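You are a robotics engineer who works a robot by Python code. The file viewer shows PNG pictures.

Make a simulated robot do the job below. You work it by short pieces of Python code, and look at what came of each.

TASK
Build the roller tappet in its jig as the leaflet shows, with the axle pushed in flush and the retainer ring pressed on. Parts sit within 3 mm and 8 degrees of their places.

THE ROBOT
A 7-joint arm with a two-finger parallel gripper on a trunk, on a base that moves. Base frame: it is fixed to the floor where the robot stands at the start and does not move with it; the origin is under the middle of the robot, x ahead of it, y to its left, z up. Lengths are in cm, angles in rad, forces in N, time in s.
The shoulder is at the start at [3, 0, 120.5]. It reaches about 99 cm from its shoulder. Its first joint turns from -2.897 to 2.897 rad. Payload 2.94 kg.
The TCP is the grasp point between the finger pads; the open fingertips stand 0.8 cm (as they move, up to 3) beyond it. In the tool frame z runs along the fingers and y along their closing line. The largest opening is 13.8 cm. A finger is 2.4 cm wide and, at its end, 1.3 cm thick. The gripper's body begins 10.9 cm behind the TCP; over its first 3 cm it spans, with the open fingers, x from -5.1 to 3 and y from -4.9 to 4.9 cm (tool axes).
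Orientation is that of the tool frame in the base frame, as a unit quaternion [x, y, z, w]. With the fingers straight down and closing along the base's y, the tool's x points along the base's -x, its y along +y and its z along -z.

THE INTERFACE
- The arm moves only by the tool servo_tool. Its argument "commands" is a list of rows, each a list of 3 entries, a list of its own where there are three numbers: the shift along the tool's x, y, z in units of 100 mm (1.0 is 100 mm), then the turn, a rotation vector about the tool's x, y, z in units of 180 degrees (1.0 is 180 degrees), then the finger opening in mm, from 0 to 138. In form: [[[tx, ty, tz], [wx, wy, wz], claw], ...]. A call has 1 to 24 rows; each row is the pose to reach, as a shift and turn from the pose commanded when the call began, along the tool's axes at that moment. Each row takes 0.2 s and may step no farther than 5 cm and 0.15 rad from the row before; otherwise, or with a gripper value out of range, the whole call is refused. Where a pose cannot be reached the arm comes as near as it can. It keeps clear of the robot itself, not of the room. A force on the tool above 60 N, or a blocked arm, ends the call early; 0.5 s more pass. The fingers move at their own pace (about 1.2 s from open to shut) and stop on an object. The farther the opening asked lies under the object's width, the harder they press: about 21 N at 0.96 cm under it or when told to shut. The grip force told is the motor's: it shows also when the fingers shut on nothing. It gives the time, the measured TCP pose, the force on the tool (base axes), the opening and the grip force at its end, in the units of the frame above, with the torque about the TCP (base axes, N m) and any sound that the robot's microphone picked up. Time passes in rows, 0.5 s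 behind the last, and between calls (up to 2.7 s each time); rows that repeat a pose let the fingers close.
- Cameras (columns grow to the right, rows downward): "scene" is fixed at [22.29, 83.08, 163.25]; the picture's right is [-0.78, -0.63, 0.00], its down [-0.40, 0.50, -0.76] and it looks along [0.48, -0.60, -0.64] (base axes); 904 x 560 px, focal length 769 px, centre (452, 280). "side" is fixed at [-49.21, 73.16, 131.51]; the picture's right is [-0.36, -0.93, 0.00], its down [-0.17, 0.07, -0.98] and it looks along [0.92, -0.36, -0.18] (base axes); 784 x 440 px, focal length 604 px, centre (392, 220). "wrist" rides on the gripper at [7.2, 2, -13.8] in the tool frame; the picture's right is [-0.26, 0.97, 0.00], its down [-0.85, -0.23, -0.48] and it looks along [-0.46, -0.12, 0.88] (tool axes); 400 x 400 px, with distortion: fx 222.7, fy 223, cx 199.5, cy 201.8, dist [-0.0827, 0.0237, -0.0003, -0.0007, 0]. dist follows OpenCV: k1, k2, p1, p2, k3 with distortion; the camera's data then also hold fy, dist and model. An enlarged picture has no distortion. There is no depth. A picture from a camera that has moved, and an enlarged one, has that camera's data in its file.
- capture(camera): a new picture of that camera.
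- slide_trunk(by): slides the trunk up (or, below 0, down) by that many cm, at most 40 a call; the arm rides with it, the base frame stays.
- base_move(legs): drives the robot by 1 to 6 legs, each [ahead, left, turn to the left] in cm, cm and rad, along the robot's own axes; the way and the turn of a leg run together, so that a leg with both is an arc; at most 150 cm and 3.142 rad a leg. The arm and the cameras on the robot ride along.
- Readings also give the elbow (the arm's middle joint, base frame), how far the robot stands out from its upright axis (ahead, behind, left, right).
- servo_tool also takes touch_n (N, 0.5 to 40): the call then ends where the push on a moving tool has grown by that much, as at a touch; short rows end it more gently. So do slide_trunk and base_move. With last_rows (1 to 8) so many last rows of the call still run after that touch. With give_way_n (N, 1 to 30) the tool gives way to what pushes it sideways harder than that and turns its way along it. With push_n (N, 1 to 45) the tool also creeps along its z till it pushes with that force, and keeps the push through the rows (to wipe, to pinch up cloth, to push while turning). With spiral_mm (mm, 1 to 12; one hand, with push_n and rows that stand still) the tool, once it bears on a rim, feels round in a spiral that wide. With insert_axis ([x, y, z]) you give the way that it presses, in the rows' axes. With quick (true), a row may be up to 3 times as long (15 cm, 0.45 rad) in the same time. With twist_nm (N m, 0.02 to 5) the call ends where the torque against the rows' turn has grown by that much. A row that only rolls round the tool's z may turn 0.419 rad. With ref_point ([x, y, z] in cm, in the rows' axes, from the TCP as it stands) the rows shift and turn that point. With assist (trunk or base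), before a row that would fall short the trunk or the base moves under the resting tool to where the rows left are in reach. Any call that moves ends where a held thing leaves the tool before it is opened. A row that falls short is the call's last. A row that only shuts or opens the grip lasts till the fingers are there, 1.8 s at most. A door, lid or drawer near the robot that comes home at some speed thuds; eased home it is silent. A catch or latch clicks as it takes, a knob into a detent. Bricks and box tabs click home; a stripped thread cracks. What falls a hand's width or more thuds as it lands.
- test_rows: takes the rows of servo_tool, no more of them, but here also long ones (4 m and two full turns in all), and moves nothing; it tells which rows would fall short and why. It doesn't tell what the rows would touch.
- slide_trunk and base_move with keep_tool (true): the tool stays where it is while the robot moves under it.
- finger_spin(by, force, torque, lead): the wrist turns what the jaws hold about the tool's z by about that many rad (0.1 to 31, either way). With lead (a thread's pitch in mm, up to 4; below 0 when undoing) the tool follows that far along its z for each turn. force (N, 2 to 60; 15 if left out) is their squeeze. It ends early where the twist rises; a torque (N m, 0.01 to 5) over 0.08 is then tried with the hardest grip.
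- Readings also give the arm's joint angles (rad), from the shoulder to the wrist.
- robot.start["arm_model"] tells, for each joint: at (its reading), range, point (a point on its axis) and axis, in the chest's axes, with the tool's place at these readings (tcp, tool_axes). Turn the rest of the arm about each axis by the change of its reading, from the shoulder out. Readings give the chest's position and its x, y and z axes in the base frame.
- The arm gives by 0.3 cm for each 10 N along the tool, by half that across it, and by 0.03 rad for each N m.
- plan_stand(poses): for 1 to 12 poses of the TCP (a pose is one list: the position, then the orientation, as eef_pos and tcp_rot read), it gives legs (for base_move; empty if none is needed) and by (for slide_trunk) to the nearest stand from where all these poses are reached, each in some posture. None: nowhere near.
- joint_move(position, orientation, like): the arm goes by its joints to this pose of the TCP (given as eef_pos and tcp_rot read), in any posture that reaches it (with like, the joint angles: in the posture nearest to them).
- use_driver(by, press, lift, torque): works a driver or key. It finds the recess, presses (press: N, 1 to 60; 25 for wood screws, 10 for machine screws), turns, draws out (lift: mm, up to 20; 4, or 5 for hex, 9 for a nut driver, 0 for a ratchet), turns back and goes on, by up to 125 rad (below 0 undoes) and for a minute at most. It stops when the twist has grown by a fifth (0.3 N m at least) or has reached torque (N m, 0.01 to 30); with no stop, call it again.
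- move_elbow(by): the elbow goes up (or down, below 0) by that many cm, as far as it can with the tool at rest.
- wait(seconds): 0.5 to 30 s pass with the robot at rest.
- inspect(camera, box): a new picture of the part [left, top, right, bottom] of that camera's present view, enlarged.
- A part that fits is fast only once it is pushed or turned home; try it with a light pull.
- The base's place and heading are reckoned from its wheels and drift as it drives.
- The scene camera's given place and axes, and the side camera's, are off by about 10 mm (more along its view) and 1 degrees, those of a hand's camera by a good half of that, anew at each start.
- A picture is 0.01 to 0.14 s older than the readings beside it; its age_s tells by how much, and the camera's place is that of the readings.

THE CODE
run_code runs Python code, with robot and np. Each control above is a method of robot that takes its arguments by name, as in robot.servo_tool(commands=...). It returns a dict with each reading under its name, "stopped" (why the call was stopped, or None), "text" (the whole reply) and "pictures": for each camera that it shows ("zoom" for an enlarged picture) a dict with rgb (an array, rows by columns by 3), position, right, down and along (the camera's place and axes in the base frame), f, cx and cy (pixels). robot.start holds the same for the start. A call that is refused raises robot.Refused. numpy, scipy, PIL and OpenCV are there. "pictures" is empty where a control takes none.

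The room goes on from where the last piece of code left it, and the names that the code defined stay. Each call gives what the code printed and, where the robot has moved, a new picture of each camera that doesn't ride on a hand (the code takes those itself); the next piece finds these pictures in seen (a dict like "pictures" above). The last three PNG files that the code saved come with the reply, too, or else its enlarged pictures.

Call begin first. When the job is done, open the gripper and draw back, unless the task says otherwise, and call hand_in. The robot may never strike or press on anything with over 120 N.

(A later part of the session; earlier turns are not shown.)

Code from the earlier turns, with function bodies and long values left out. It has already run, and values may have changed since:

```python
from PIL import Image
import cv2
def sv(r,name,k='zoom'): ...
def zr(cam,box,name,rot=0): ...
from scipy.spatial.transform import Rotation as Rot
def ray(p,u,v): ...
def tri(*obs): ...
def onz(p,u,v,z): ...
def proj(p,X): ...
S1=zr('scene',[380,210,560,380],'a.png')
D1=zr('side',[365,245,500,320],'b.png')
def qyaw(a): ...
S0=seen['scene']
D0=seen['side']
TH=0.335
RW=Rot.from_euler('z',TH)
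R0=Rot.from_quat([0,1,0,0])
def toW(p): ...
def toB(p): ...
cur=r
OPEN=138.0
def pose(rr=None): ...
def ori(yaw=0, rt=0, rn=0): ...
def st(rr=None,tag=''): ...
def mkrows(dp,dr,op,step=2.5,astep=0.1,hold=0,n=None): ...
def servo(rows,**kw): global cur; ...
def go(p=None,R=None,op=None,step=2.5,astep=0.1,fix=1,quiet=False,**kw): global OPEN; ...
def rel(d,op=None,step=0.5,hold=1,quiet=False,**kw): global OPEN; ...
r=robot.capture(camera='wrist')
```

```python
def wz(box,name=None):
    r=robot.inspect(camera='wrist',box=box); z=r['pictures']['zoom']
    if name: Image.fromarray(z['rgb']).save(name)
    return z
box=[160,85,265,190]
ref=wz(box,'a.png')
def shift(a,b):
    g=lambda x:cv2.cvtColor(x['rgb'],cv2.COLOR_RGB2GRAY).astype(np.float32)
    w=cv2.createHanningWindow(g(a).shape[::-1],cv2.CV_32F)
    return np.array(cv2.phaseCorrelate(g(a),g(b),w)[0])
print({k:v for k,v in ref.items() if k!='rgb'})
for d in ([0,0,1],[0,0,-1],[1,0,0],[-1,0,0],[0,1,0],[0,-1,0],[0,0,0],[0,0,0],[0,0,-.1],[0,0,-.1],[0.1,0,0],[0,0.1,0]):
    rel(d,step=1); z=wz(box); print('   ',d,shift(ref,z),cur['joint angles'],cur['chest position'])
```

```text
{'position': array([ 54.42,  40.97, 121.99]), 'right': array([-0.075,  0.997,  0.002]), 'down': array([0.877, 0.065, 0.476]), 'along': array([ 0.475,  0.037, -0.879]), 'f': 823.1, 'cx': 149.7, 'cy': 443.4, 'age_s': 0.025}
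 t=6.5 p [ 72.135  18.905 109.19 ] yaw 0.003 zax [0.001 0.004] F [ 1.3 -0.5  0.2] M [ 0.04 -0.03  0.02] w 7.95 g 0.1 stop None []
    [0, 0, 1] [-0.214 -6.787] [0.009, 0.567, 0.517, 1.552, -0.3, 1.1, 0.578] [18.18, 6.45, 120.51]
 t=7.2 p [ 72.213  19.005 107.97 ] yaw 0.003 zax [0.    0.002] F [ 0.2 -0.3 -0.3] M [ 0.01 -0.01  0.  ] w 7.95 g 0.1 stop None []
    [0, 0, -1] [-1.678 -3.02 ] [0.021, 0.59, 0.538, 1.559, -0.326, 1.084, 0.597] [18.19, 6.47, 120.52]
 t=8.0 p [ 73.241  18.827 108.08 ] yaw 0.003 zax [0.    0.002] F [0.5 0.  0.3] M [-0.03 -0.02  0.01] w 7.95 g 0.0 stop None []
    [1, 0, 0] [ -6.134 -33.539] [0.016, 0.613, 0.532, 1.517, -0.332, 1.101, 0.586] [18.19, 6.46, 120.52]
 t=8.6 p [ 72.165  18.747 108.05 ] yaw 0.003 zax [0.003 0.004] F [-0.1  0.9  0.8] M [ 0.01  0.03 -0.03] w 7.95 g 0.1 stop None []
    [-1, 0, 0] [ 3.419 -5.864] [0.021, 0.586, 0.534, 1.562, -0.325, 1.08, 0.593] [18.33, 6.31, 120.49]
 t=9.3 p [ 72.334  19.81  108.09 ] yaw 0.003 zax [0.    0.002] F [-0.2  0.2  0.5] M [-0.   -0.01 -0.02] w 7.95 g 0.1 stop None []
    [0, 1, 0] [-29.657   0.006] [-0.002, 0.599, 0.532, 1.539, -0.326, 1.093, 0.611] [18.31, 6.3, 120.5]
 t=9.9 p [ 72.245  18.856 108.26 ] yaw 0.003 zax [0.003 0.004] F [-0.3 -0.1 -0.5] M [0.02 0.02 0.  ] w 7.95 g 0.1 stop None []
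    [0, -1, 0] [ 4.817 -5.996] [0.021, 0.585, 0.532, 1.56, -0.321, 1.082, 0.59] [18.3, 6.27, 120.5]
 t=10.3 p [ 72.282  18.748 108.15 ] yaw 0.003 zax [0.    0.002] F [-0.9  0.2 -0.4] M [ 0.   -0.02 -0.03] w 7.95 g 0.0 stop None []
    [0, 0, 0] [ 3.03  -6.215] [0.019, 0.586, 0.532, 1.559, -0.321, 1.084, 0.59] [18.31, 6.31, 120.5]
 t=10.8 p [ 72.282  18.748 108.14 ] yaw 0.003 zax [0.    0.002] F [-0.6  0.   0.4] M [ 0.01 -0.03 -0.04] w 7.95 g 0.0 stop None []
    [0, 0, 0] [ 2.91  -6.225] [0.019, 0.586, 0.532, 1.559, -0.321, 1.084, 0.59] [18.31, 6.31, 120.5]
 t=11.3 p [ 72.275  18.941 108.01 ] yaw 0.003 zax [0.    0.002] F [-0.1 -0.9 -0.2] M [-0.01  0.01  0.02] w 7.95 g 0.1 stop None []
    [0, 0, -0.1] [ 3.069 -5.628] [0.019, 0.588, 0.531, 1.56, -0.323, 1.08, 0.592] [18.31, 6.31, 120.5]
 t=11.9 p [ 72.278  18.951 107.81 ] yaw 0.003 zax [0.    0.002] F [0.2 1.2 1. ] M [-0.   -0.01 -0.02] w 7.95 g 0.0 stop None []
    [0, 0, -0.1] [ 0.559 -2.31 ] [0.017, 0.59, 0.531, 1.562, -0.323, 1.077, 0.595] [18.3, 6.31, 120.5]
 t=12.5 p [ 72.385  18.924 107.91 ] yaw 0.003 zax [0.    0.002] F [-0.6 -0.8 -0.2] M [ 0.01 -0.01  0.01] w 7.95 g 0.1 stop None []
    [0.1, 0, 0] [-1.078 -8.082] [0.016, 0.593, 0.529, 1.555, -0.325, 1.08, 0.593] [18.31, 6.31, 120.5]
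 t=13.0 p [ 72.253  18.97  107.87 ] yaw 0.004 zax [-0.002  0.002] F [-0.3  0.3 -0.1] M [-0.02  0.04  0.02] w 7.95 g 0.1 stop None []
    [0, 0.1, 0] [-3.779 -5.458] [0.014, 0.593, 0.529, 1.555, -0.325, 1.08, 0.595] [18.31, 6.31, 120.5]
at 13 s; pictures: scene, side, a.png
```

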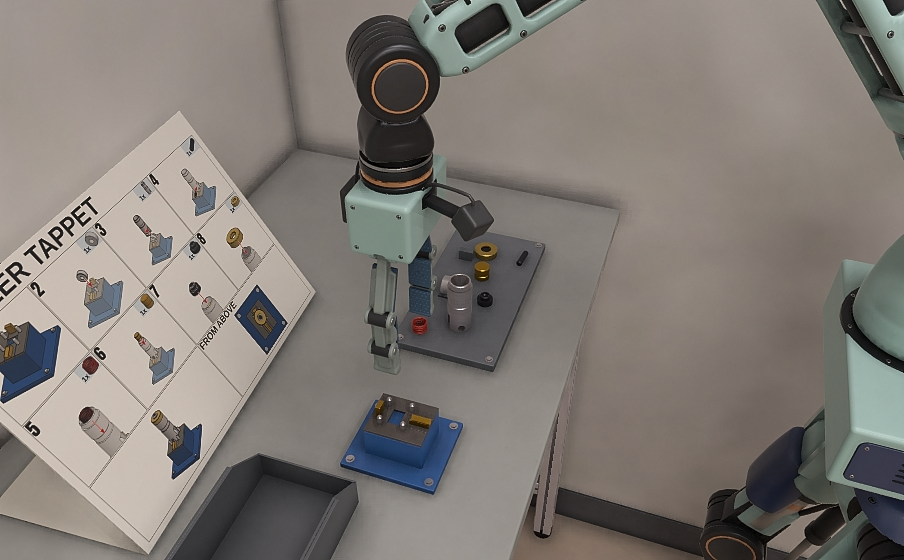

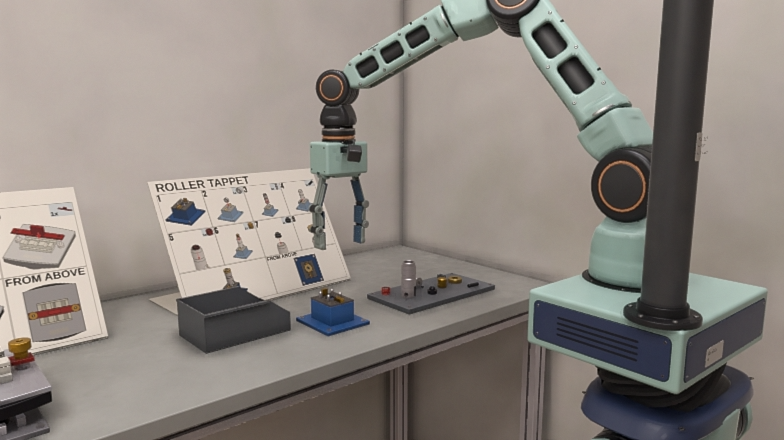

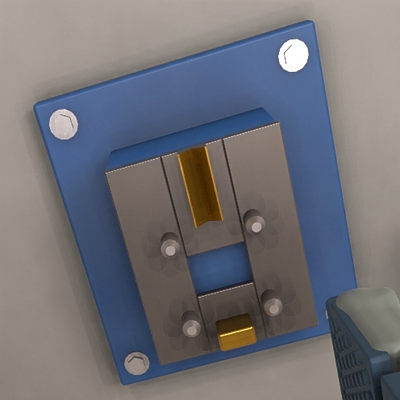

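```python
print(repr(ref['position'].tolist()),ref['right'].tolist(),ref['down'].tolist())
def camR(p):
    M=np.array([p['right'],p['down'],p['along']],float).T
    U,_,Vt=np.linalg.svd(M); return RW.inv()*Rot.from_matrix(U@Vt)
INT={'scene':(769,769,452,280,904,560),'side':(604,604,392,220,784,440),'wrist':(222.7,223,199.5,201.8,400,400)}
CAM={'scene':(toW(S1['position']),camR(S1)),'side':(toW(D1['position']),camR(D1))}
_r=robot.capture(camera='wrist'); _p=_r['pictures']['wrist']; _tp,_tR=pose(_r)
HE0=(_tR.inv().apply(toW(_p['position'])-_tp), _tR.inv()*camR(_p)); print(HE0[0],HE0[1].as_matrix())
HE=HE0
def campose(cam,tp=None):
    if cam!='wrist': return CAM[cam]
    p,R=tp or pose(); return p+R.apply(HE[0]),R*HE[1]
def rawpx(cam,d):
    fx,fy,cx,cy,_,_=INT[cam]; x=d[...,0]/d[...,2];y=d[...,1]/d[...,2]
    if cam=='wrist':
        r2=x*x+y*y;k=1-0.0827*r2+0.0237*r2*r2;x=x*k;y=y*k
    return np.stack([cx+fx*x,cy+fy*y],-1)
def look(cam,X,half,name=None,N=800,zoom=6,up=None):
    C,R=campose(cam); X=np.array(X,float); dist=np.linalg.norm(X-C); a=(X-C)/dist
    if up is None: up=[0,0,1]
    rr=np.cross(a,up);rr/=np.linalg.norm(rr);dd=np.cross(a,rr)
    Rv=R.inv()*Rot.from_matrix(np.array([rr,dd,a]).T)
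    f=N/2/half*dist; c=(N-1)/2
    uu,vv=np.meshgrid(np.arange(N),np.arange(N))
    d=np.stack([(uu-c)/f,(vv-c)/f,np.ones((N,N))],-1)@Rv.as_matrix().T
    px=rawpx(cam,d); W,H=INT[cam][4:]
    lo=np.maximum(px.reshape(-1,2).min(0),0);hi=np.minimum(px.reshape(-1,2).max(0),[W,H])
    zoom=min(zoom,max(1.2,f/INT[cam][0]*1.1))
    tw,th=W/zoom,H/zoom
    nx=max(1,int(np.ceil((hi[0]-lo[0])/(tw*0.88))));ny=max(1,int(np.ceil((hi[1]-lo[1])/(th*0.88))))
    acc=np.zeros((N,N,3));ws=np.zeros((N,N))
    for i in range(nx):
        for j in range(ny):
            cu=np.clip(lo[0]+(hi[0]-lo[0])*(i+.5)/nx,tw/2,W-tw/2);cv_=np.clip(lo[1]+(hi[1]-lo[1])*(j+.5)/ny,th/2,H-th/2)
            z=robot.inspect(camera=cam,box=[int(round(cu-tw/2)),int(round(cv_-th/2)),int(round(cu+tw/2)),int(round(cv_+th/2))])['pictures']['zoom']
            mx=(z['cx']+z['f']*d[...,0]/d[...,2]).astype(np.float32);my=(z['cy']+z.get('fy',z['f'])*d[...,1]/d[...,2]).astype(np.float32)
            h,w=z['rgb'].shape[:2]
            wt=np.clip(np.minimum(np.minimum(mx,w-1-mx),np.minimum(my,h-1-my)),0,15)
            acc+=cv2.remap(z['rgb'],mx,my,cv2.INTER_CUBIC)*wt[...,None];ws+=wt
    im=np.clip(acc/np.maximum(ws,1e-6)[...,None],0,255).astype(np.uint8)
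    V=dict(cam=cam,rgb=im,f=f,c=c,Rv=Rv,tp=pose(),w=cur['width'],pose=None)
    if name: Image.fromarray(im).save(name)
    return V
def vpose(V):
    C,R=V['pose'] or campose(V['cam'],V['tp']); return C,R*V['Rv']
def vproj(V,X):
    C,R=vpose(V);q=(np.array(X,float)-C)@R.as_matrix()
    return V['c']+V['f']*q[...,:2]/q[...,2:]
def vray(V,u,v):
    C,R=vpose(V);d=R.apply([(u-V['c'])/V['f'],(v-V['c'])/V['f'],1]);return C,d/np.linalg.norm(d)
def vz(V,u,v,z):
    o,d=vray(V,u,v);return o+d*(z-o[2])/d[2]
def vtri(*obs):
    A=np.zeros((3,3));b=np.zeros(3);rs=[]
    for V,u,v in obs:
        o,d=vray(V,u,v);M=np.eye(3)-np.outer(d,d);A+=M;b+=M@o;rs.append((o,M))
    X=np.linalg.solve(A,b)
    return X,[round(float(np.linalg.norm(M@(X-o))),3) for o,M in rs]
import time; t0=time.time()
JC=np.array([73.0,19.5,94])
go([72,19.5,103],ori(0),op=138,fix=0)
VJ=[look('wrist',JC,7.5,'a.png',up=[1,0,0])]
print(time.time()-t0)
```

```text
[54.42, 40.97, 121.99] [-0.0751, 0.9972, 0.0018] [0.8768, 0.065, 0.4765]
Traceback (most recent call last):
  File "code11", line 7, in <module>
    _r=robot.capture(camera='wrist'); _p=_r['pictures']['wrist']; _tp,_tR=pose(_r)
                                                                          ~~~~^^^^
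  File "code9", line 9, in pose
    return toW(rr['eef_pos']), RW.inv()*Rot.from_quat(rr['tcp_rot'])
               ~~^^^^^^^^^^^
KeyError: 'eef_pos'
at 13 s; pictures: none, as the robot has not moved
```

```python
_tp,_tR=pose()
HE0=(_tR.inv().apply(toW(_p['position'])-_tp), _tR.inv()*camR(_p)); print(HE0[0],HE0[1].as_matrix())
HE=HE0
def reported():
    # the tool pose that the wrist camera's data imply (more digits than tcp_rot)
    return pose()
def campose(cam,tp=None):
    if cam!='wrist': return CAM[cam]
    p,R=tp or pose(); return p+R.apply(HE[0]),R*HE[1]
def rawpx(cam,d):
    fx,fy,cx,cy,_,_=INT[cam]; x=d[...,0]/d[...,2];y=d[...,1]/d[...,2]
    if cam=='wrist':
        r2=x*x+y*y;k=1-0.0827*r2+0.0237*r2*r2;x=x*k;y=y*k
    return np.stack([cx+fx*x,cy+fy*y],-1)
def look(cam,X,half,name=None,N=800,zoom=6,up=None):
    C,R=campose(cam); X=np.array(X,float); dist=np.linalg.norm(X-C); a=(X-C)/dist
    if up is None: up=[0,0,1]
    rr=np.cross(a,up);rr/=np.linalg.norm(rr);dd=np.cross(a,rr)
    Rv=R.inv()*Rot.from_matrix(np.array([rr,dd,a]).T)
    f=N/2/half*dist; c=(N-1)/2
    uu,vv=np.meshgrid(np.arange(N),np.arange(N))
    d=np.stack([(uu-c)/f,(vv-c)/f,np.ones((N,N))],-1)@Rv.as_matrix().T
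    px=rawpx(cam,d); W,H=INT[cam][4:]
    lo=np.maximum(px.reshape(-1,2).min(0),0);hi=np.minimum(px.reshape(-1,2).max(0),[W,H])
    zoom=min(zoom,max(1.2,f/INT[cam][0]*1.1))
    tw,th=W/zoom,H/zoom
    nx=max(1,int(np.ceil((hi[0]-lo[0])/(tw*0.88))));ny=max(1,int(np.ceil((hi[1]-lo[1])/(th*0.88))))
    acc=np.zeros((N,N,3));ws=np.zeros((N,N));zs=[]
    for i in range(nx):
        for j in range(ny):
            cu=np.clip(lo[0]+(hi[0]-lo[0])*(i+.5)/nx,tw/2,W-tw/2);cv_=np.clip(lo[1]+(hi[1]-lo[1])*(j+.5)/ny,th/2,H-th/2)
            z=robot.inspect(camera=cam,box=[int(round(cu-tw/2)),int(round(cv_-th/2)),int(round(cu+tw/2)),int(round(cv_+th/2))])['pictures']['zoom']
            mx=(z['cx']+z['f']*d[...,0]/d[...,2]).astype(np.float32);my=(z['cy']+z.get('fy',z['f'])*d[...,1]/d[...,2]).astype(np.float32)
            h,w=z['rgb'].shape[:2]
            wt=np.clip(np.minimum(np.minimum(mx,w-1-mx),np.minimum(my,h-1-my)),0,15)
            acc+=cv2.remap(z['rgb'],mx,my,cv2.INTER_CUBIC)*wt[...,None];ws+=wt
            zs.append({k:v for k,v in z.items() if k!='rgb'})
    im=np.clip(acc/np.maximum(ws,1e-6)[...,None],0,255).astype(np.uint8)
    V=dict(cam=cam,rgb=im,f=f,c=c,Rv=Rv,tp=pose(),w=cur['width'],pose=None,zs=zs)
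    if name: Image.fromarray(im).save(name)
    return V
def vpose(V):
    C,R=V['pose'] or campose(V['cam'],V['tp']); return C,R*V['Rv']
def vproj(V,X):
    C,R=vpose(V);q=(np.array(X,float)-C)@R.as_matrix()
    return V['c']+V['f']*q[...,:2]/q[...,2:]
def vray(V,u,v):
    C,R=vpose(V);d=R.apply([(u-V['c'])/V['f'],(v-V['c'])/V['f'],1]);return C,d/np.linalg.norm(d)
def vz(V,u,v,z):
    o,d=vray(V,u,v);return o+d*(z-o[2])/d[2]
def vtri(*obs):
    A=np.zeros((3,3));b=np.zeros(3);rs=[]
    for V,u,v in obs:
        o,d=vray(V,u,v);M=np.eye(3)-np.outer(d,d);A+=M;b+=M@o;rs.append((o,M))
    X=np.linalg.solve(A,b)
    return X,[round(float(np.linalg.norm(M@(X-o))),3) for o,M in rs]
import time; t0=time.time()
JC=np.array([73.0,19.5,94])
go([72,19.5,103],ori(0),op=138,fix=0)
VJ=[look('wrist',JC,7.5,'a.png',up=[1,0,0])]
print(time.time()-t0, len(VJ[0]['zs']), VJ[0]['zs'][:2])
```

```text
[  7.03    2.082 -13.784] [[-0.261 -0.848 -0.461]
 [ 0.965 -0.23  -0.123]
 [-0.002 -0.477  0.879]]
 t=14.0 p [ 72.336  19.725 102.94 ] yaw -0.003 zax [-0.002  0.   ] F [-0.1  0.   0.7] M [ 0.01  0.01 -0.03] w 13.76 g 0.1 stop None []
10.623448610305786 9 [{'position': array([ 54.37,  41.87, 116.88]), 'right': array([-0.066,  0.998, -0.001]), 'down': array([0.879, 0.059, 0.474]), 'along': array([ 0.473,  0.031, -0.881]), 'f': 1244.8, 'cx': 557.4, 'cy': 753.0, 'age_s': 0.03}, {'position': array([ 54.37,  41.87, 116.88]), 'right': array([-0.066,  0.998, -0.001]), 'down': array([0.879, 0.059, 0.474]), 'along': array([ 0.473,  0.031, -0.881]), 'f': 1289.4, 'cx': 565.1, 'cy': 429.1, 'age_s': 0.03}]
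at 14 s; pictures: scene, side, a.png
```

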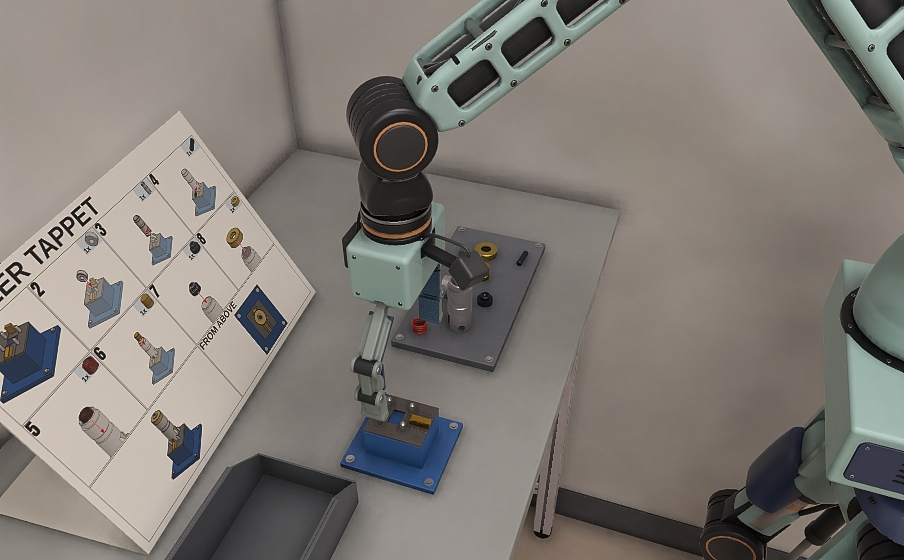

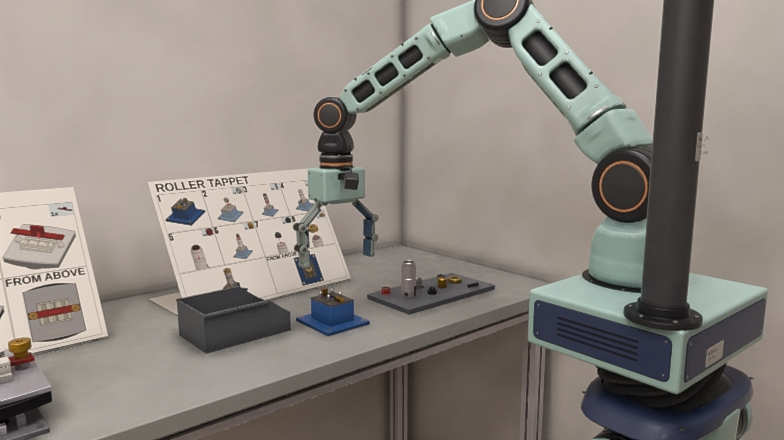

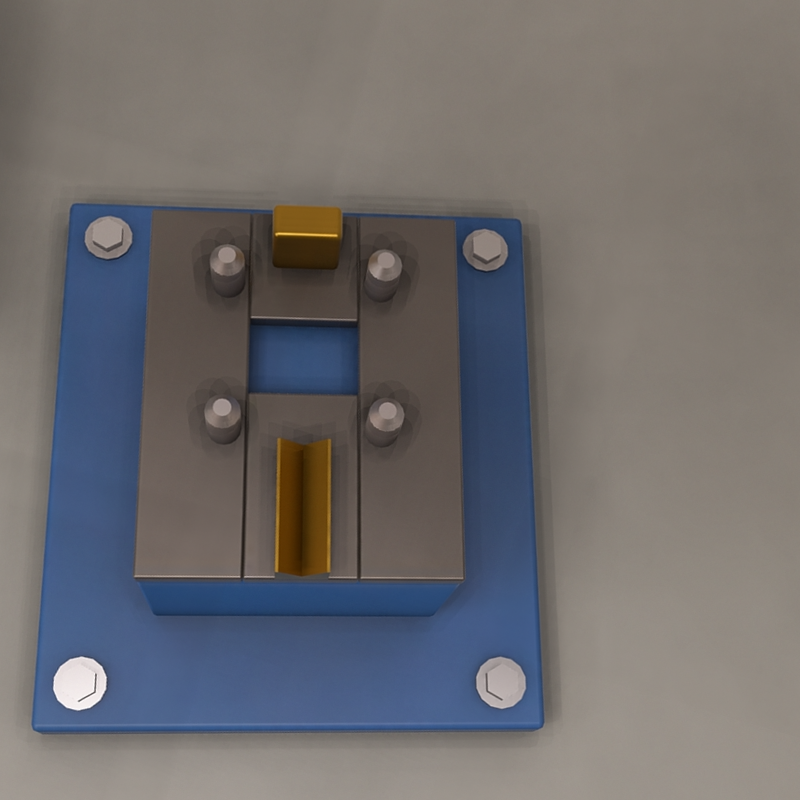

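```python
HE=HE0=(np.array([7.2,2,-13.8]),HE0[1])
JC=np.array([72.8,21.2,94])
go([73,21,104],ori(np.pi/2),fix=0); VJ.append(look('wrist',JC,7,'a.png',up=[0,1,0])); print(cur['joint angles'])
go([73,21,104],ori(0),fix=0)
go([73,21,104],ori(-np.pi/2),fix=0); VJ.append(look('wrist',JC,7,'b.png',up=[0,-1,0])); print(cur['joint angles'])
go([73,21,104],ori(-np.pi*0.95),fix=0); VJ.append(look('wrist',JC,7,'c.png',up=[-1,0,0])); print(cur['joint angles'])
```

```text
t=17.9 p [ 72.886  20.878 104.12 ] yaw 1.574 zax [ 0.004 -0.002] F [ 0.1 -0.4  0.3] M [-0.   -0.04  0.  ] w 13.76 g 0.1 stop None []
[0.162, 0.777, 0.843, 1.546, -0.63, 1.105, -0.74]
 t=21.6 p [ 72.825  21.069 103.95 ] yaw -0.001 zax [-0.004  0.001] F [-0.5  0.7 -1. ] M [ 0.   -0.02  0.01] w 13.76 g 0.0 stop None []
 t=25.4 p [ 73.068  20.793 104.   ] yaw -1.570 zax [ 0.002 -0.003] F [ 0.2 -0.5  0.3] M [0.01 0.03 0.02] w 13.76 g 0.0 stop None []
[-0.286, 0.625, 0.143, 1.536, -0.105, 0.986, 2.037]
 t=29.0 p [ 72.987  21.108 104.   ] yaw -2.986 zax [ 0.004 -0.   ] F [-0.2  0.3  0. ] M [-0.03 -0.03  0.  ] w 13.76 g 0.1 stop None []
[-0.852, 0.73, -0.693, 1.532, 0.51, 1.065, 3.025]
at 29 s; pictures: scene, side, a.png, b.png, c.png
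```

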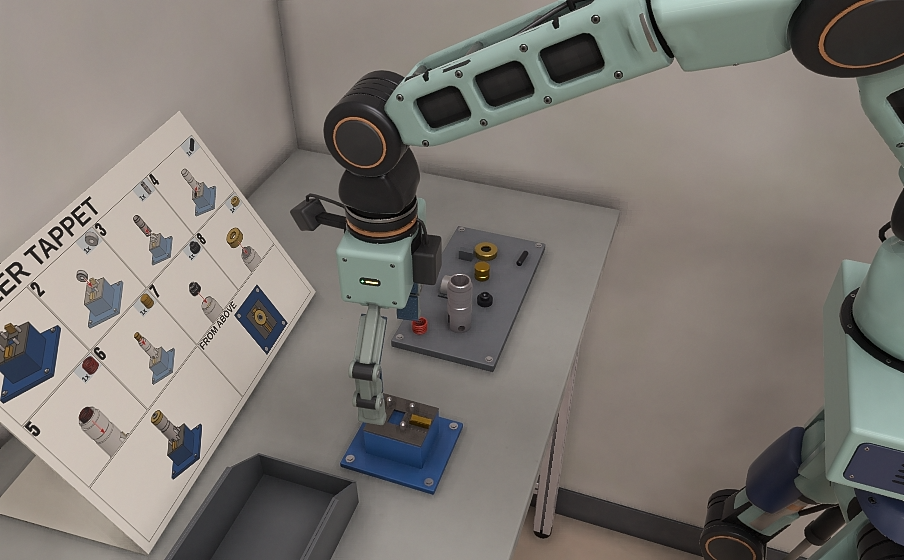

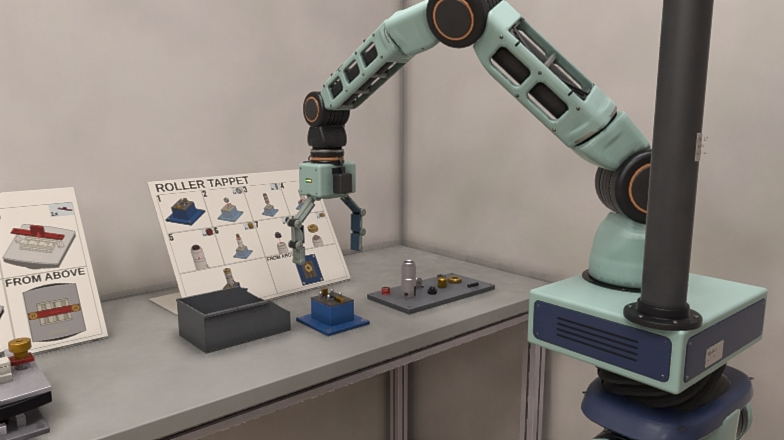

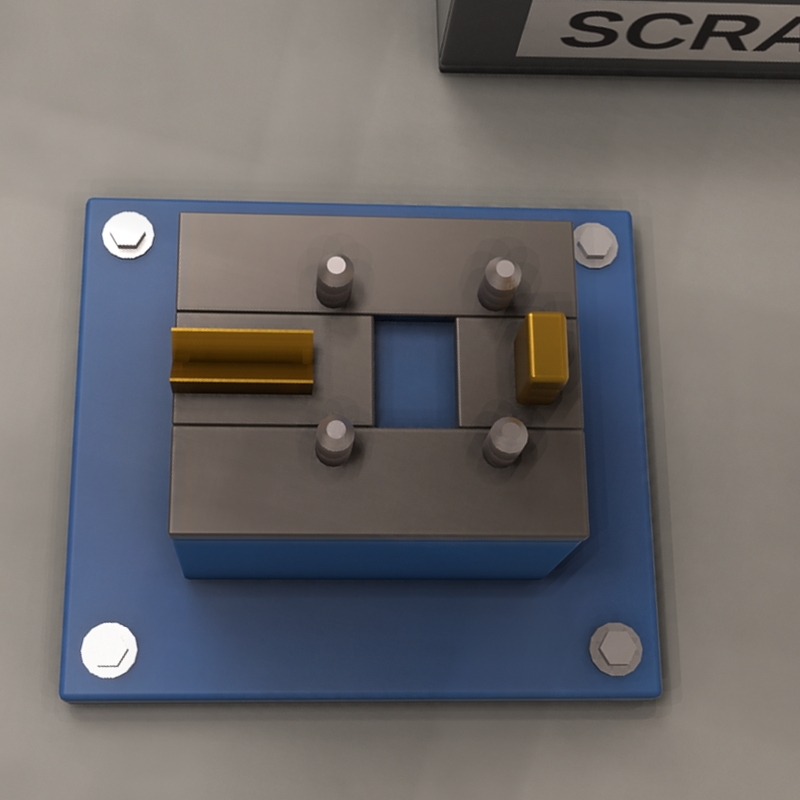

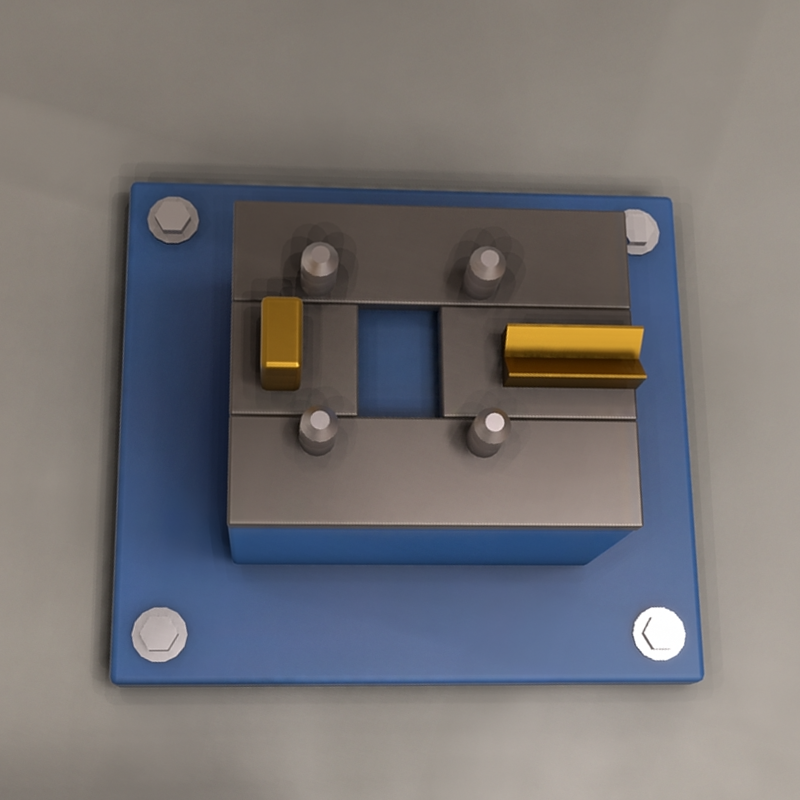

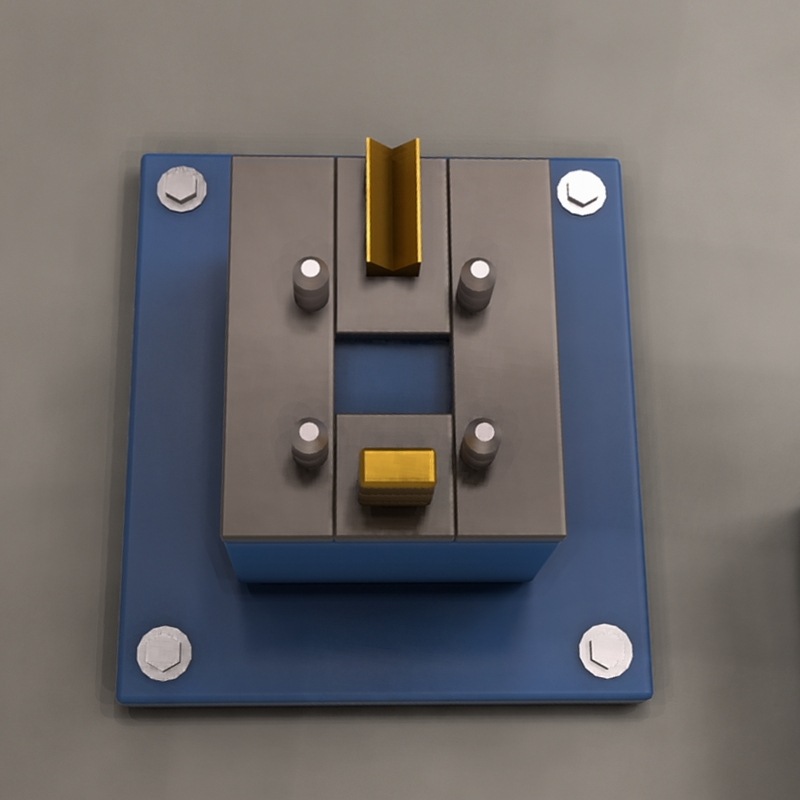

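```python
go([73,15,107],ori(-np.pi/2),fix=0); print(cur['joint angles'])
go([73,-7,107],ori(-np.pi/2*0.0),fix=0); print(cur['joint angles'],toW(cur['elbow']))
TC=np.array([73,-7.8,91])
VT=[look('wrist',TC,16,'a.png',N=1200,up=[1,0,0])]
VJs=look('scene',[73.0,19.5,93.5],7.5,'b.png'); VJd=look('side',[73.0,19.5,93.5],7.5,'c.png')
```

```text
t=32.6 p [ 72.982  14.798 107.03 ] yaw -1.570 zax [-0.004  0.002] F [-0.7  0.7  0.1] M [0.02 0.   0.  ] w 13.76 g 0.0 stop None []
[-0.625, 0.579, -0.487, 1.588, 0.302, 1.051, 1.63]
 t=36.4 p [ 73.118  -6.68  106.82 ] yaw 0.004 zax [ 0.002 -0.002] F [-0.2 -0.5  0.2] M [-0.   -0.01 -0.01] w 13.76 g 0.0 stop None []
[-0.01, 0.503, -0.195, 1.66, 0.11, 0.988, -0.222] [ 42.567  -0.302 150.18 ]
at 36 s; pictures: scene, side, a.png, b.png, c.png
```

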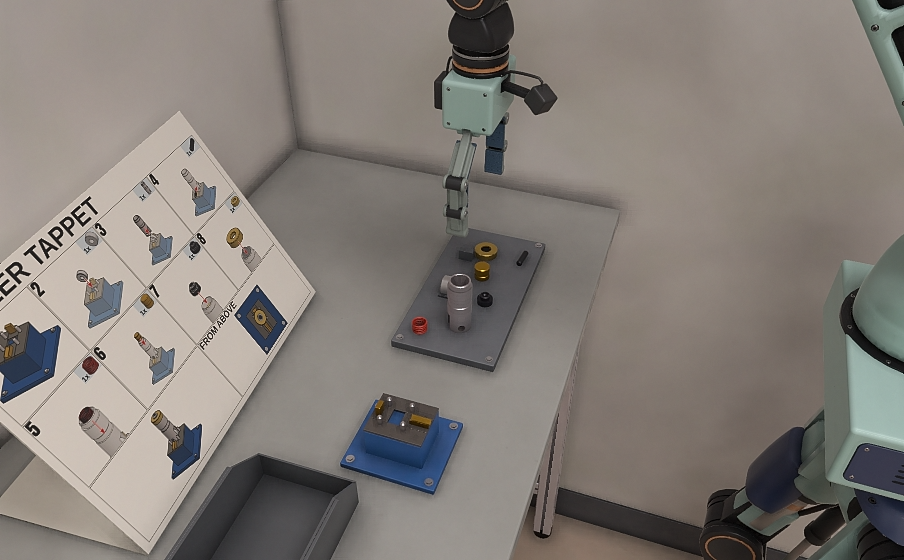

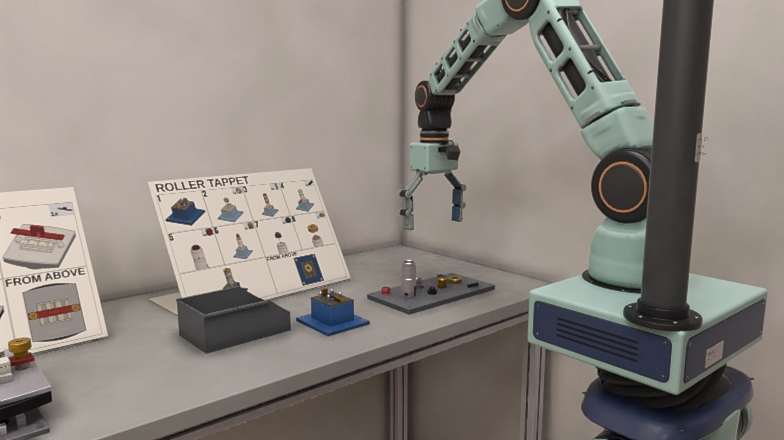

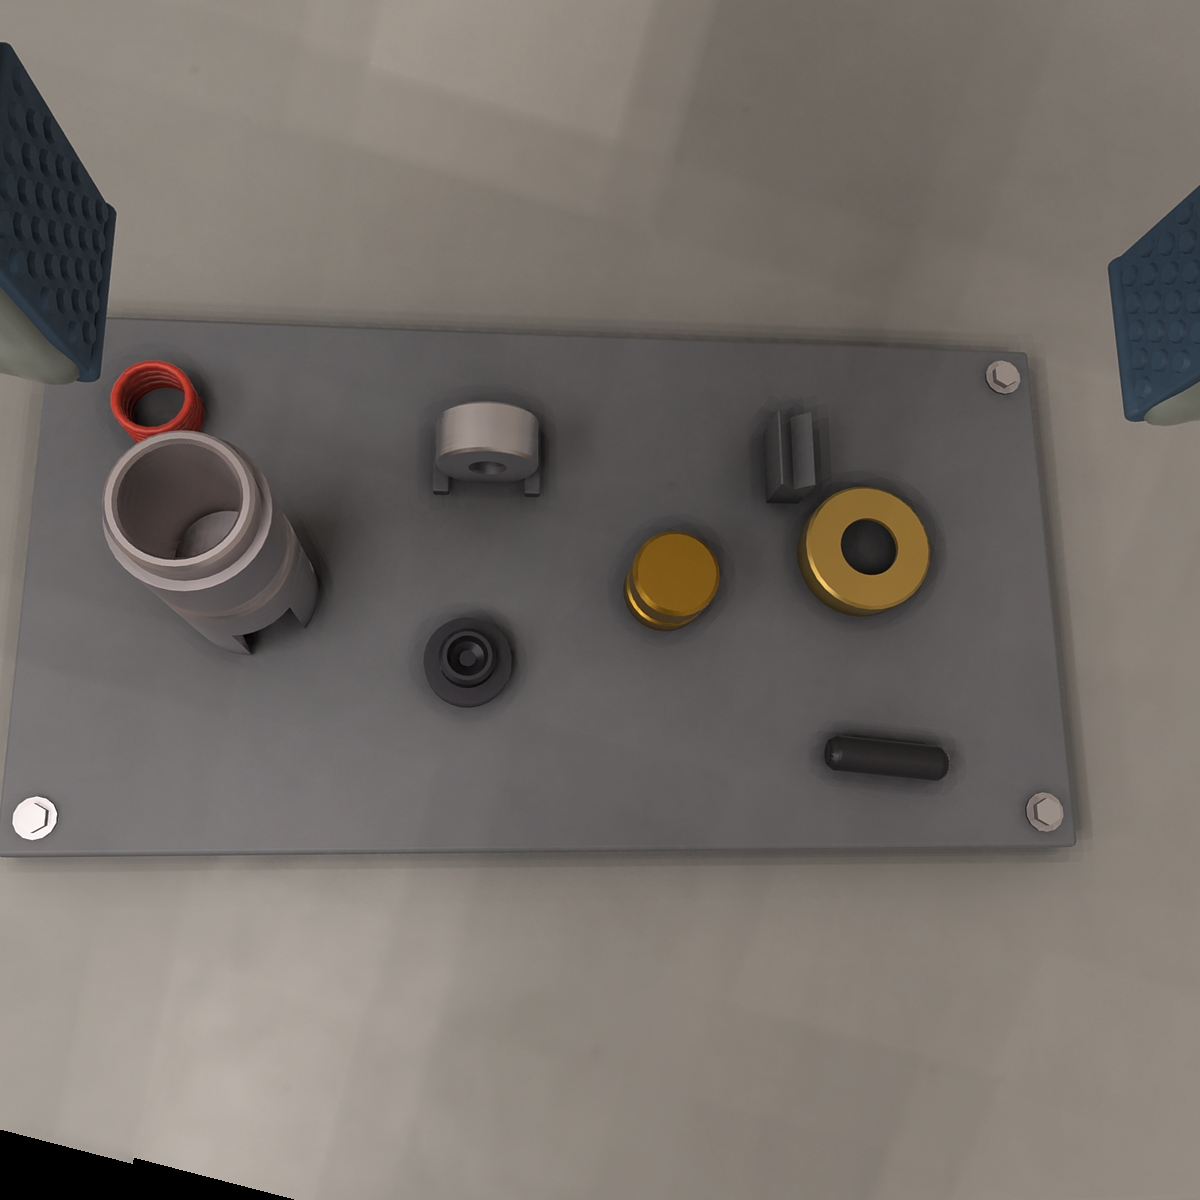

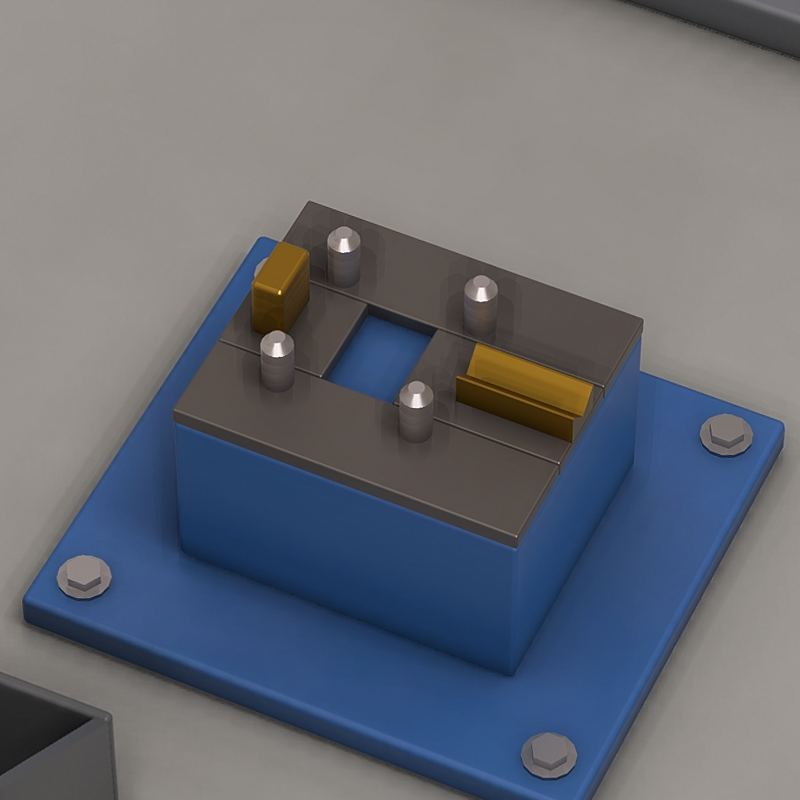

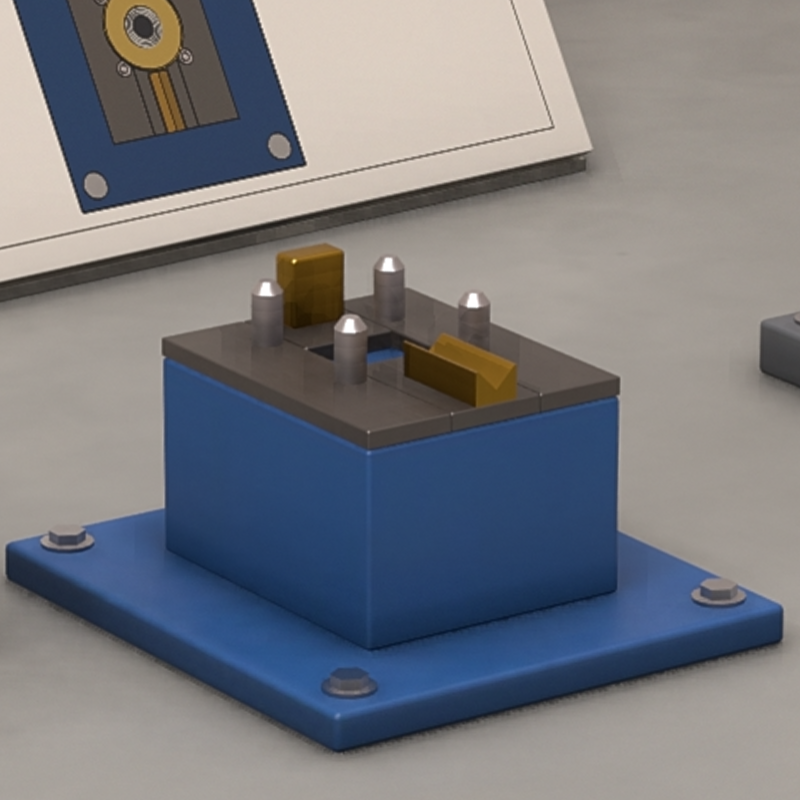

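```python
from scipy.optimize import least_squares
def asV(z,cam):
    # plain zoom picture -> view with its own centre
    return dict(cam=cam,rgb=z['rgb'],f=z['f'],c=np.array([z['cx'],z['cy']]),Rv=Rot.identity(),tp=None,pose=None)
def vray(V,u,v):
    C,R=vpose(V);c=np.ones(2)*V['c'];d=R.apply([(u-c[0])/V['f'],(v-c[1])/V['f'],1]);return C,d/np.linalg.norm(d)
VS1,VD1=asV(S1,'scene'),asV(D1,'side')
OBS=[(VJ[0],dict(pFL=(227,254),pFR=(386,259),pNL=(222,407),pNR=(388,410),wFL=(108,237),wFR=(485,250),wNL=(79.5,683.5),wNR=(500.5,683),dFL=(153,211),dFR=(456,219),dNL=(135,578),dNR=(464,579))),
(VJ[1],dict(pNL=(336,265),pFL=(505,269),pNR=(336,429),pFR=(510,429),wNL=(128,235),wFL=(595,246),wNR=(109,650),wFR=(616,649),dNL=(180,212),dFL=(573,222),dNR=(169,535),dFR=(589,537))),
(VJ[2],dict(pFR=(321,254),pNR=(489,258),pFL=(320,419),pNL=(493,421),wFR=(173,220),wNR=(635,232),wFL=(159.5,634),wNL=(659.5,633),dFR=(233,201),dNR=(625,211),dFL=(228,524),dNL=(642,526))),
(VJ[3],dict(pNR=(310,268),pNL=(480,269),pFR=(309,431),pFL=(484,431),wNR=(182,189),wNL=(582,192),wFR=(164,653),wFL=(606,651),dNR=(232,155),dNL=(549,159),dFR=(220,537),dFL=(567,536))),
(VJs,dict(pFR=(344,233),pNR=(481,281),pFL=(277,337),pNL=(416,387),wFL=(84,577),wNL=(549,756),wNR=(726,435),dFR=(309,201),dNR=(643,319),dFL=(174,413),dNL=(517,538))),
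(VJd,dict(pFL=(267,281),pFR=(389,258),pNL=(351,317),pNR=(474,293),wFL=(67,541),wNL=(349,683),wNR=(719,596),dFL=(162,339),dNL=(369,434),dNR=(620,379))),
(VT[0],dict(tNL=(35,818),tNR=(1045,812),tFR=(1003,377),ringtop=(868,547),plungtop=(677,573))),
(VS1,dict(tFL=(220,418),tNL=(515,492),tNR=(678,116),tFR=(425,63),ringtop=(505,128),plungtop=(492,184))),
(VD1,dict(tFL=(42,283),tNL=(258,362),tNR=(726,229),tFR=(505,167),ringtop=(522,193),plungtop=(448,196)))]
CAM0=dict(CAM)
def camprior(V):
    z=V['zs'][0]; return toW(z['position']),camR(z)
def bundle(OBS,verbose=True):
    global CAM,HE,PT
    names=sorted({k for V,o in OBS for k in o})
    X0={k:vtri(*[(V,*o[k]) for V,o in OBS if k in o])[0] for k in names}
    WV=[V for V,o in OBS if V['cam']=='wrist']
    def unpack(x):
        global CAM,HE
        CAM={'scene':(CAM0['scene'][0]+x[0:3],CAM0['scene'][1]*Rot.from_rotvec(x[3:6])),'side':(CAM0['side'][0]+x[6:9],CAM0['side'][1]*Rot.from_rotvec(x[9:12]))}
        HE=(HE0[0]+x[12:15],HE0[1]*Rot.from_rotvec(x[15:18]))
        tps=[]
        for i,V in enumerate(WV):
            d=x[18+6*i:24+6*i]; tp=(V['tp'][0]+d[:3],Rot.from_rotvec(d[3:])*V['tp'][1]); V['pose']=campose('wrist',tp);tps.append(tp)
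        return dict(zip(names,x[18+6*len(WV):].reshape(-1,3))),tps
    def res(x):
        P,tps=unpack(x);r=[]
        for V,o in OBS:
            r+=list(((vproj(V,[P[k] for k in o])-np.array(list(o.values())))/0.8).ravel())
        r+=list(x[0:3]/3)+list(x[3:6]/0.03)+list(x[6:9]/3)+list(x[9:12]/0.03)+list(x[12:15]/0.5)+list(x[15:18]/0.01)
        for i,V in enumerate(WV):
            d=x[18+6*i:24+6*i]; r+=list(d[:3]/0.09)+list(d[3:]/0.0025)
            C,R=camprior(V); p,Rt=tps[i]
            r+=list((p+Rt.apply(HE0[0])-C)/0.09)
        for g in 'pwdt':
            zs=np.array([P[k][2] for k in names if k[0]==g and len(k)==3]); r+=list((zs-zs.mean())/0.01)
        return np.array(r)
    x0=np.concatenate([np.zeros(18+6*len(WV))]+[X0[k] for k in names])
    s=least_squares(res,x0,x_scale='jac'); PT,tps=unpack(s.x)
    if verbose:
        print('cams',s.x[:18].reshape(3,6))
        for V,tp in zip(WV,tps): print('reading err',V['tp'][0]-tp[0],(V['tp'][1]*tp[1].inv()).as_rotvec(),'cam err',camprior(V)[0]-(tp[0]+tp[1].apply(HE0[0])),(camprior(V)[1]*(tp[1]*HE0[1]).inv()).as_rotvec())
        for V,o in OBS: print(V['cam'],np.abs(vproj(V,[PT[k] for k in o])-np.array(list(o.values()))).max().round(2),end='; ')
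        print()
        for k in names: print(k,PT[k])
bundle(OBS)
```

```text
cams [[-0.136  0.262 -1.615  0.005 -0.005 -0.005]
 [ 0.451 -0.563  0.07   0.002 -0.009 -0.001]
 [ 0.019  0.014 -0.027  0.005 -0.002 -0.001]]
reading err [ 0.063  0.087 -0.073] [0.001 0.    0.001] cam err [ 0.005 -0.01   0.055] [-0.001  0.003 -0.   ]
reading err [-0.     0.005  0.004] [-0.001 -0.001 -0.   ] cam err [ 0.012 -0.064 -0.015] [-0.003 -0.003 -0.003]
reading err [-0.024 -0.101 -0.014] [-0.001  0.002  0.   ] cam err [-0.057  0.118  0.042] [ 0.001  0.003 -0.   ]
reading err [-0.095 -0.058 -0.056] [-0.001 -0.002 -0.002] cam err [0.094 0.033 0.136] [ 0.002 -0.001 -0.004]
reading err [-0.049  0.021 -0.089] [-0.001 -0.001 -0.   ] cam err [ 0.053 -0.03   0.01 ] [-0.001 -0.    -0.001]
wrist 1.07; wrist 1.33; wrist 1.12; wrist 0.69; scene 1.53; side 1.58; wrist 0.39; scene 0.54; side 0.56; 
dFL [75.697 23.963 95.306]
dFR [75.784 18.386 95.311]
dNL [68.953 23.875 95.308]
dNR [69.02  18.321 95.312]
pFL [74.311 22.525 96.551]
pFR [74.337 19.804 96.55 ]
pNL [71.584 22.495 96.551]
pNR [71.614 19.76  96.546]
plungtop [72.974 -9.481 93.665]
ringtop [ 74.091 -14.771  92.578]
tFL [79.228  5.874 91.69 ]
tFR [ 79.5   -19.329  91.692]
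tNL [67.025  5.738 91.686]
tNR [ 67.307 -19.463  91.69 ]
wFL [77.015 25.287 91.248]
wFR [77.101 17.105 91.249]
wNL [67.621 25.184 91.257]
wNR [67.717 16.996 91.242]
at 36 s; pictures: none, as the robot has not moved
```

```python
J0=np.mean([PT[k] for k in ('pFL','pFR','pNL','pNR')],0); J0[2]=95.31; JY=0.011; RJ=Rot.from_euler('z',JY)
def toJ(p): return RJ.inv().apply(np.array(p)-J0)
def frJ(p): return J0+RJ.apply(np.array(p,float))
print(J0)
def tj(n,*o):
    X,e=vtri(*o);print(n,toJ(X),e)
tj('pocket FL',(VJ[0],251,317),(VJ[1],457,317),(VJ[3],453,414))
tj('pocket FR',(VJ[0],358,320),(VJ[1],459,428),(VJ[3],336,414))
tj('pocket NL',(VJ[0],248,393),(VJ[1],373,315),(VJ[3],451,332))
tj('pocket NR',(VJ[0],358,395),(VJ[1],373,427),(VJ[3],336,331))
tj('V FL',(VJ[0],278,437),(VJ[1],313,330),(VJ[3],421,263),(VJd,404,343))
tj('V FR',(VJ[0],331,439),(VJ[1],313,382),(VJ[3],366,263),(VJd,443,334))
tj('V NL',(VJ[0],275,570),(VJ[1],171,327),(VJ[3],419,138),(VJd,475,373))
tj('V NR',(VJ[0],330,571),(VJ[1],170,381),(VJ[3],367,137),(VJd,516,366))
tj('V bottom N',(VJ[3],392,149),(VJd,497,390),(VJ[0],302,577))
tj('stop NL',(VJ[0],273,234),(VJ[1],528,312),(VJ[3],435,449))
tj('stop NR',(VJ[0],341,235),(VJ[1],529,378),(VJ[3],363,449))
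tj('stop FR',(VJ[0],341,207),(VJ[1],568,378),(VJ[3],362,483))
RO=vz(VT[0],487,440,93.3);print(RO)
a=look('wrist',RO,3,'a.png',up=[1,0,0],N=600);b=look('scene',RO,3,'b.png',N=600);c=look('side',RO,3,'c.png',N=600)
Image.fromarray(np.hstack([a['rgb'],b['rgb'],c['rgb']])).save('d.png')
import os
for f in 'abc': os.remove(f+'.png')
```

```text
[72.961 21.146 95.31 ]
pocket FL [0.718 0.968 0.021] [0.016, 0.002, 0.017]
pocket FR [ 0.717 -0.961 -0.008] [0.01, 0.013, 0.014]
pocket NL [-0.713  0.974  0.032] [0.006, 0.01, 0.008]
pocket NR [-0.717 -0.965  0.027] [0.008, 0.018, 0.015]
V FL [-1.709  0.445  0.677] [0.009, 0.014, 0.014, 0.01]
V FR [-1.706 -0.447  0.68 ] [0.016, 0.016, 0.022, 0.012]
V NL [-3.981  0.452  0.709] [0.014, 0.017, 0.004, 0.01]
V NR [-3.985 -0.443  0.683] [0.013, 0.009, 0.018, 0.01]
V bottom N [-3.995 -0.003  0.298] [0.014, 0.01, 0.009]
stop NL [1.696 0.581 1.384] [0.02, 0.018, 0.002]
stop NR [ 1.69  -0.55   1.425] [0.031, 0.039, 0.026]
stop FR [ 2.252 -0.555  1.446] [0.016, 0.014, 0.009]
[76.388 -4.744 93.3  ]
at 36 s; pictures: d.png
```

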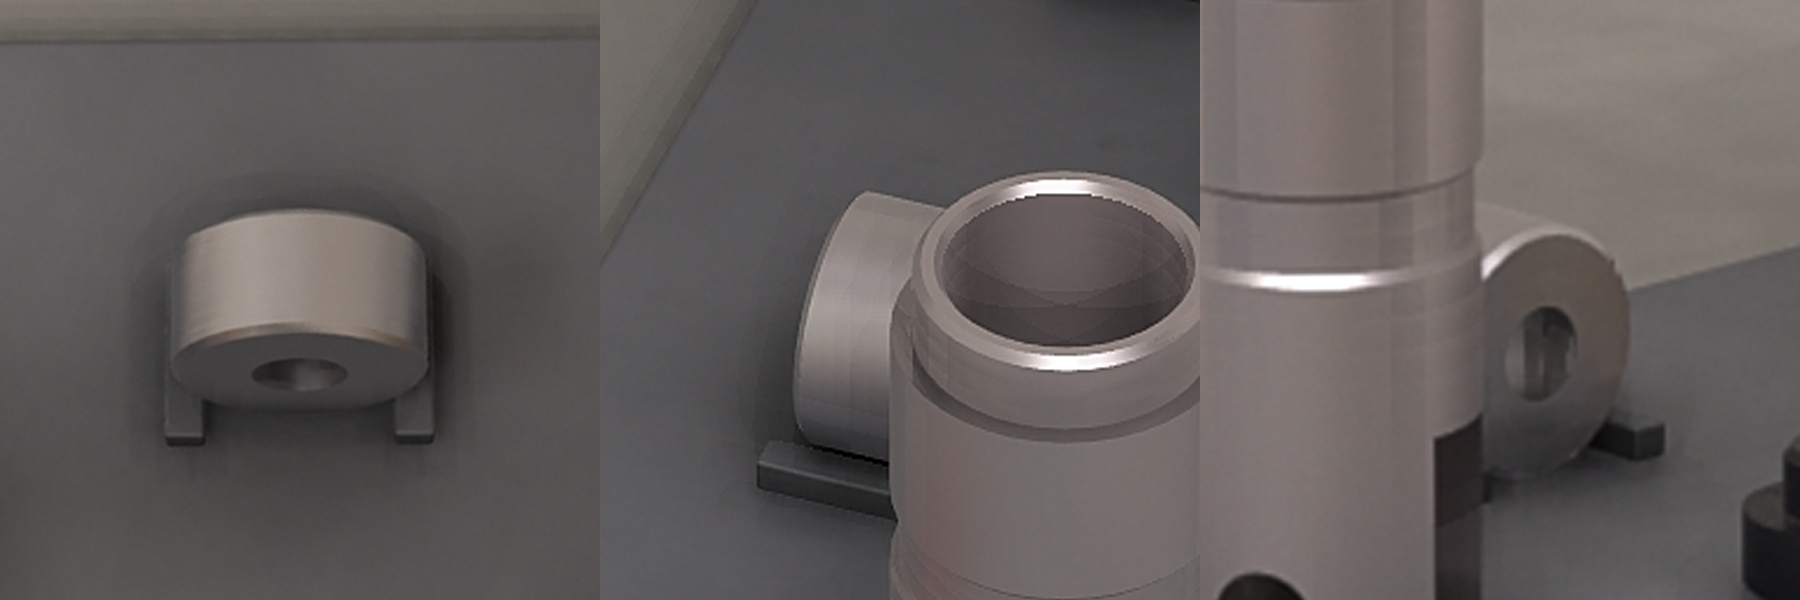

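```python
def multi(X,half,name='m.png',N=600,cams=('wrist','scene','side')):
    Vs=[]
    for c in cams:
        up=None
        if c=='wrist': up=-pose()[1].apply([1,0,0])
        Vs.append(look(c,X,half,N=N,up=up))
    if name: Image.fromarray(np.hstack([V['rgb'] for V in Vs])).save(name)
    return Vs
go([73,21.1,107],ori(np.pi/2),op=60,fix=0)
go([73,21.1,101.5],ori(np.pi/2),op=13,fix=0); rel([0,0,0],hold=3)
VF=multi([73,21.1,98.5],3.5)
```

```text
t=40.0 p [ 72.964  20.83  107.42 ] yaw 1.570 zax [-0.003  0.   ] F [-0.1  0.7 -0.3] M [ 0.01 -0.    0.01] w 5.99 g 0.0 stop None []
 t=41.1 p [ 73.057  21.157 101.35 ] yaw 1.570 zax [-0.002 -0.001] F [-0.5  0.4  0.2] M [ 0.01 -0.03  0.01] w 1.32 g 0.0 stop None []
 t=42.0 p [ 73.051  21.17  101.37 ] yaw 1.570 zax [-0.002 -0.001] F [-0.3  0.1  0.4] M [ 0.02  0.02 -0.01] w 1.32 g 0.0 stop None []
at 42 s; pictures: scene, side, m.png
```

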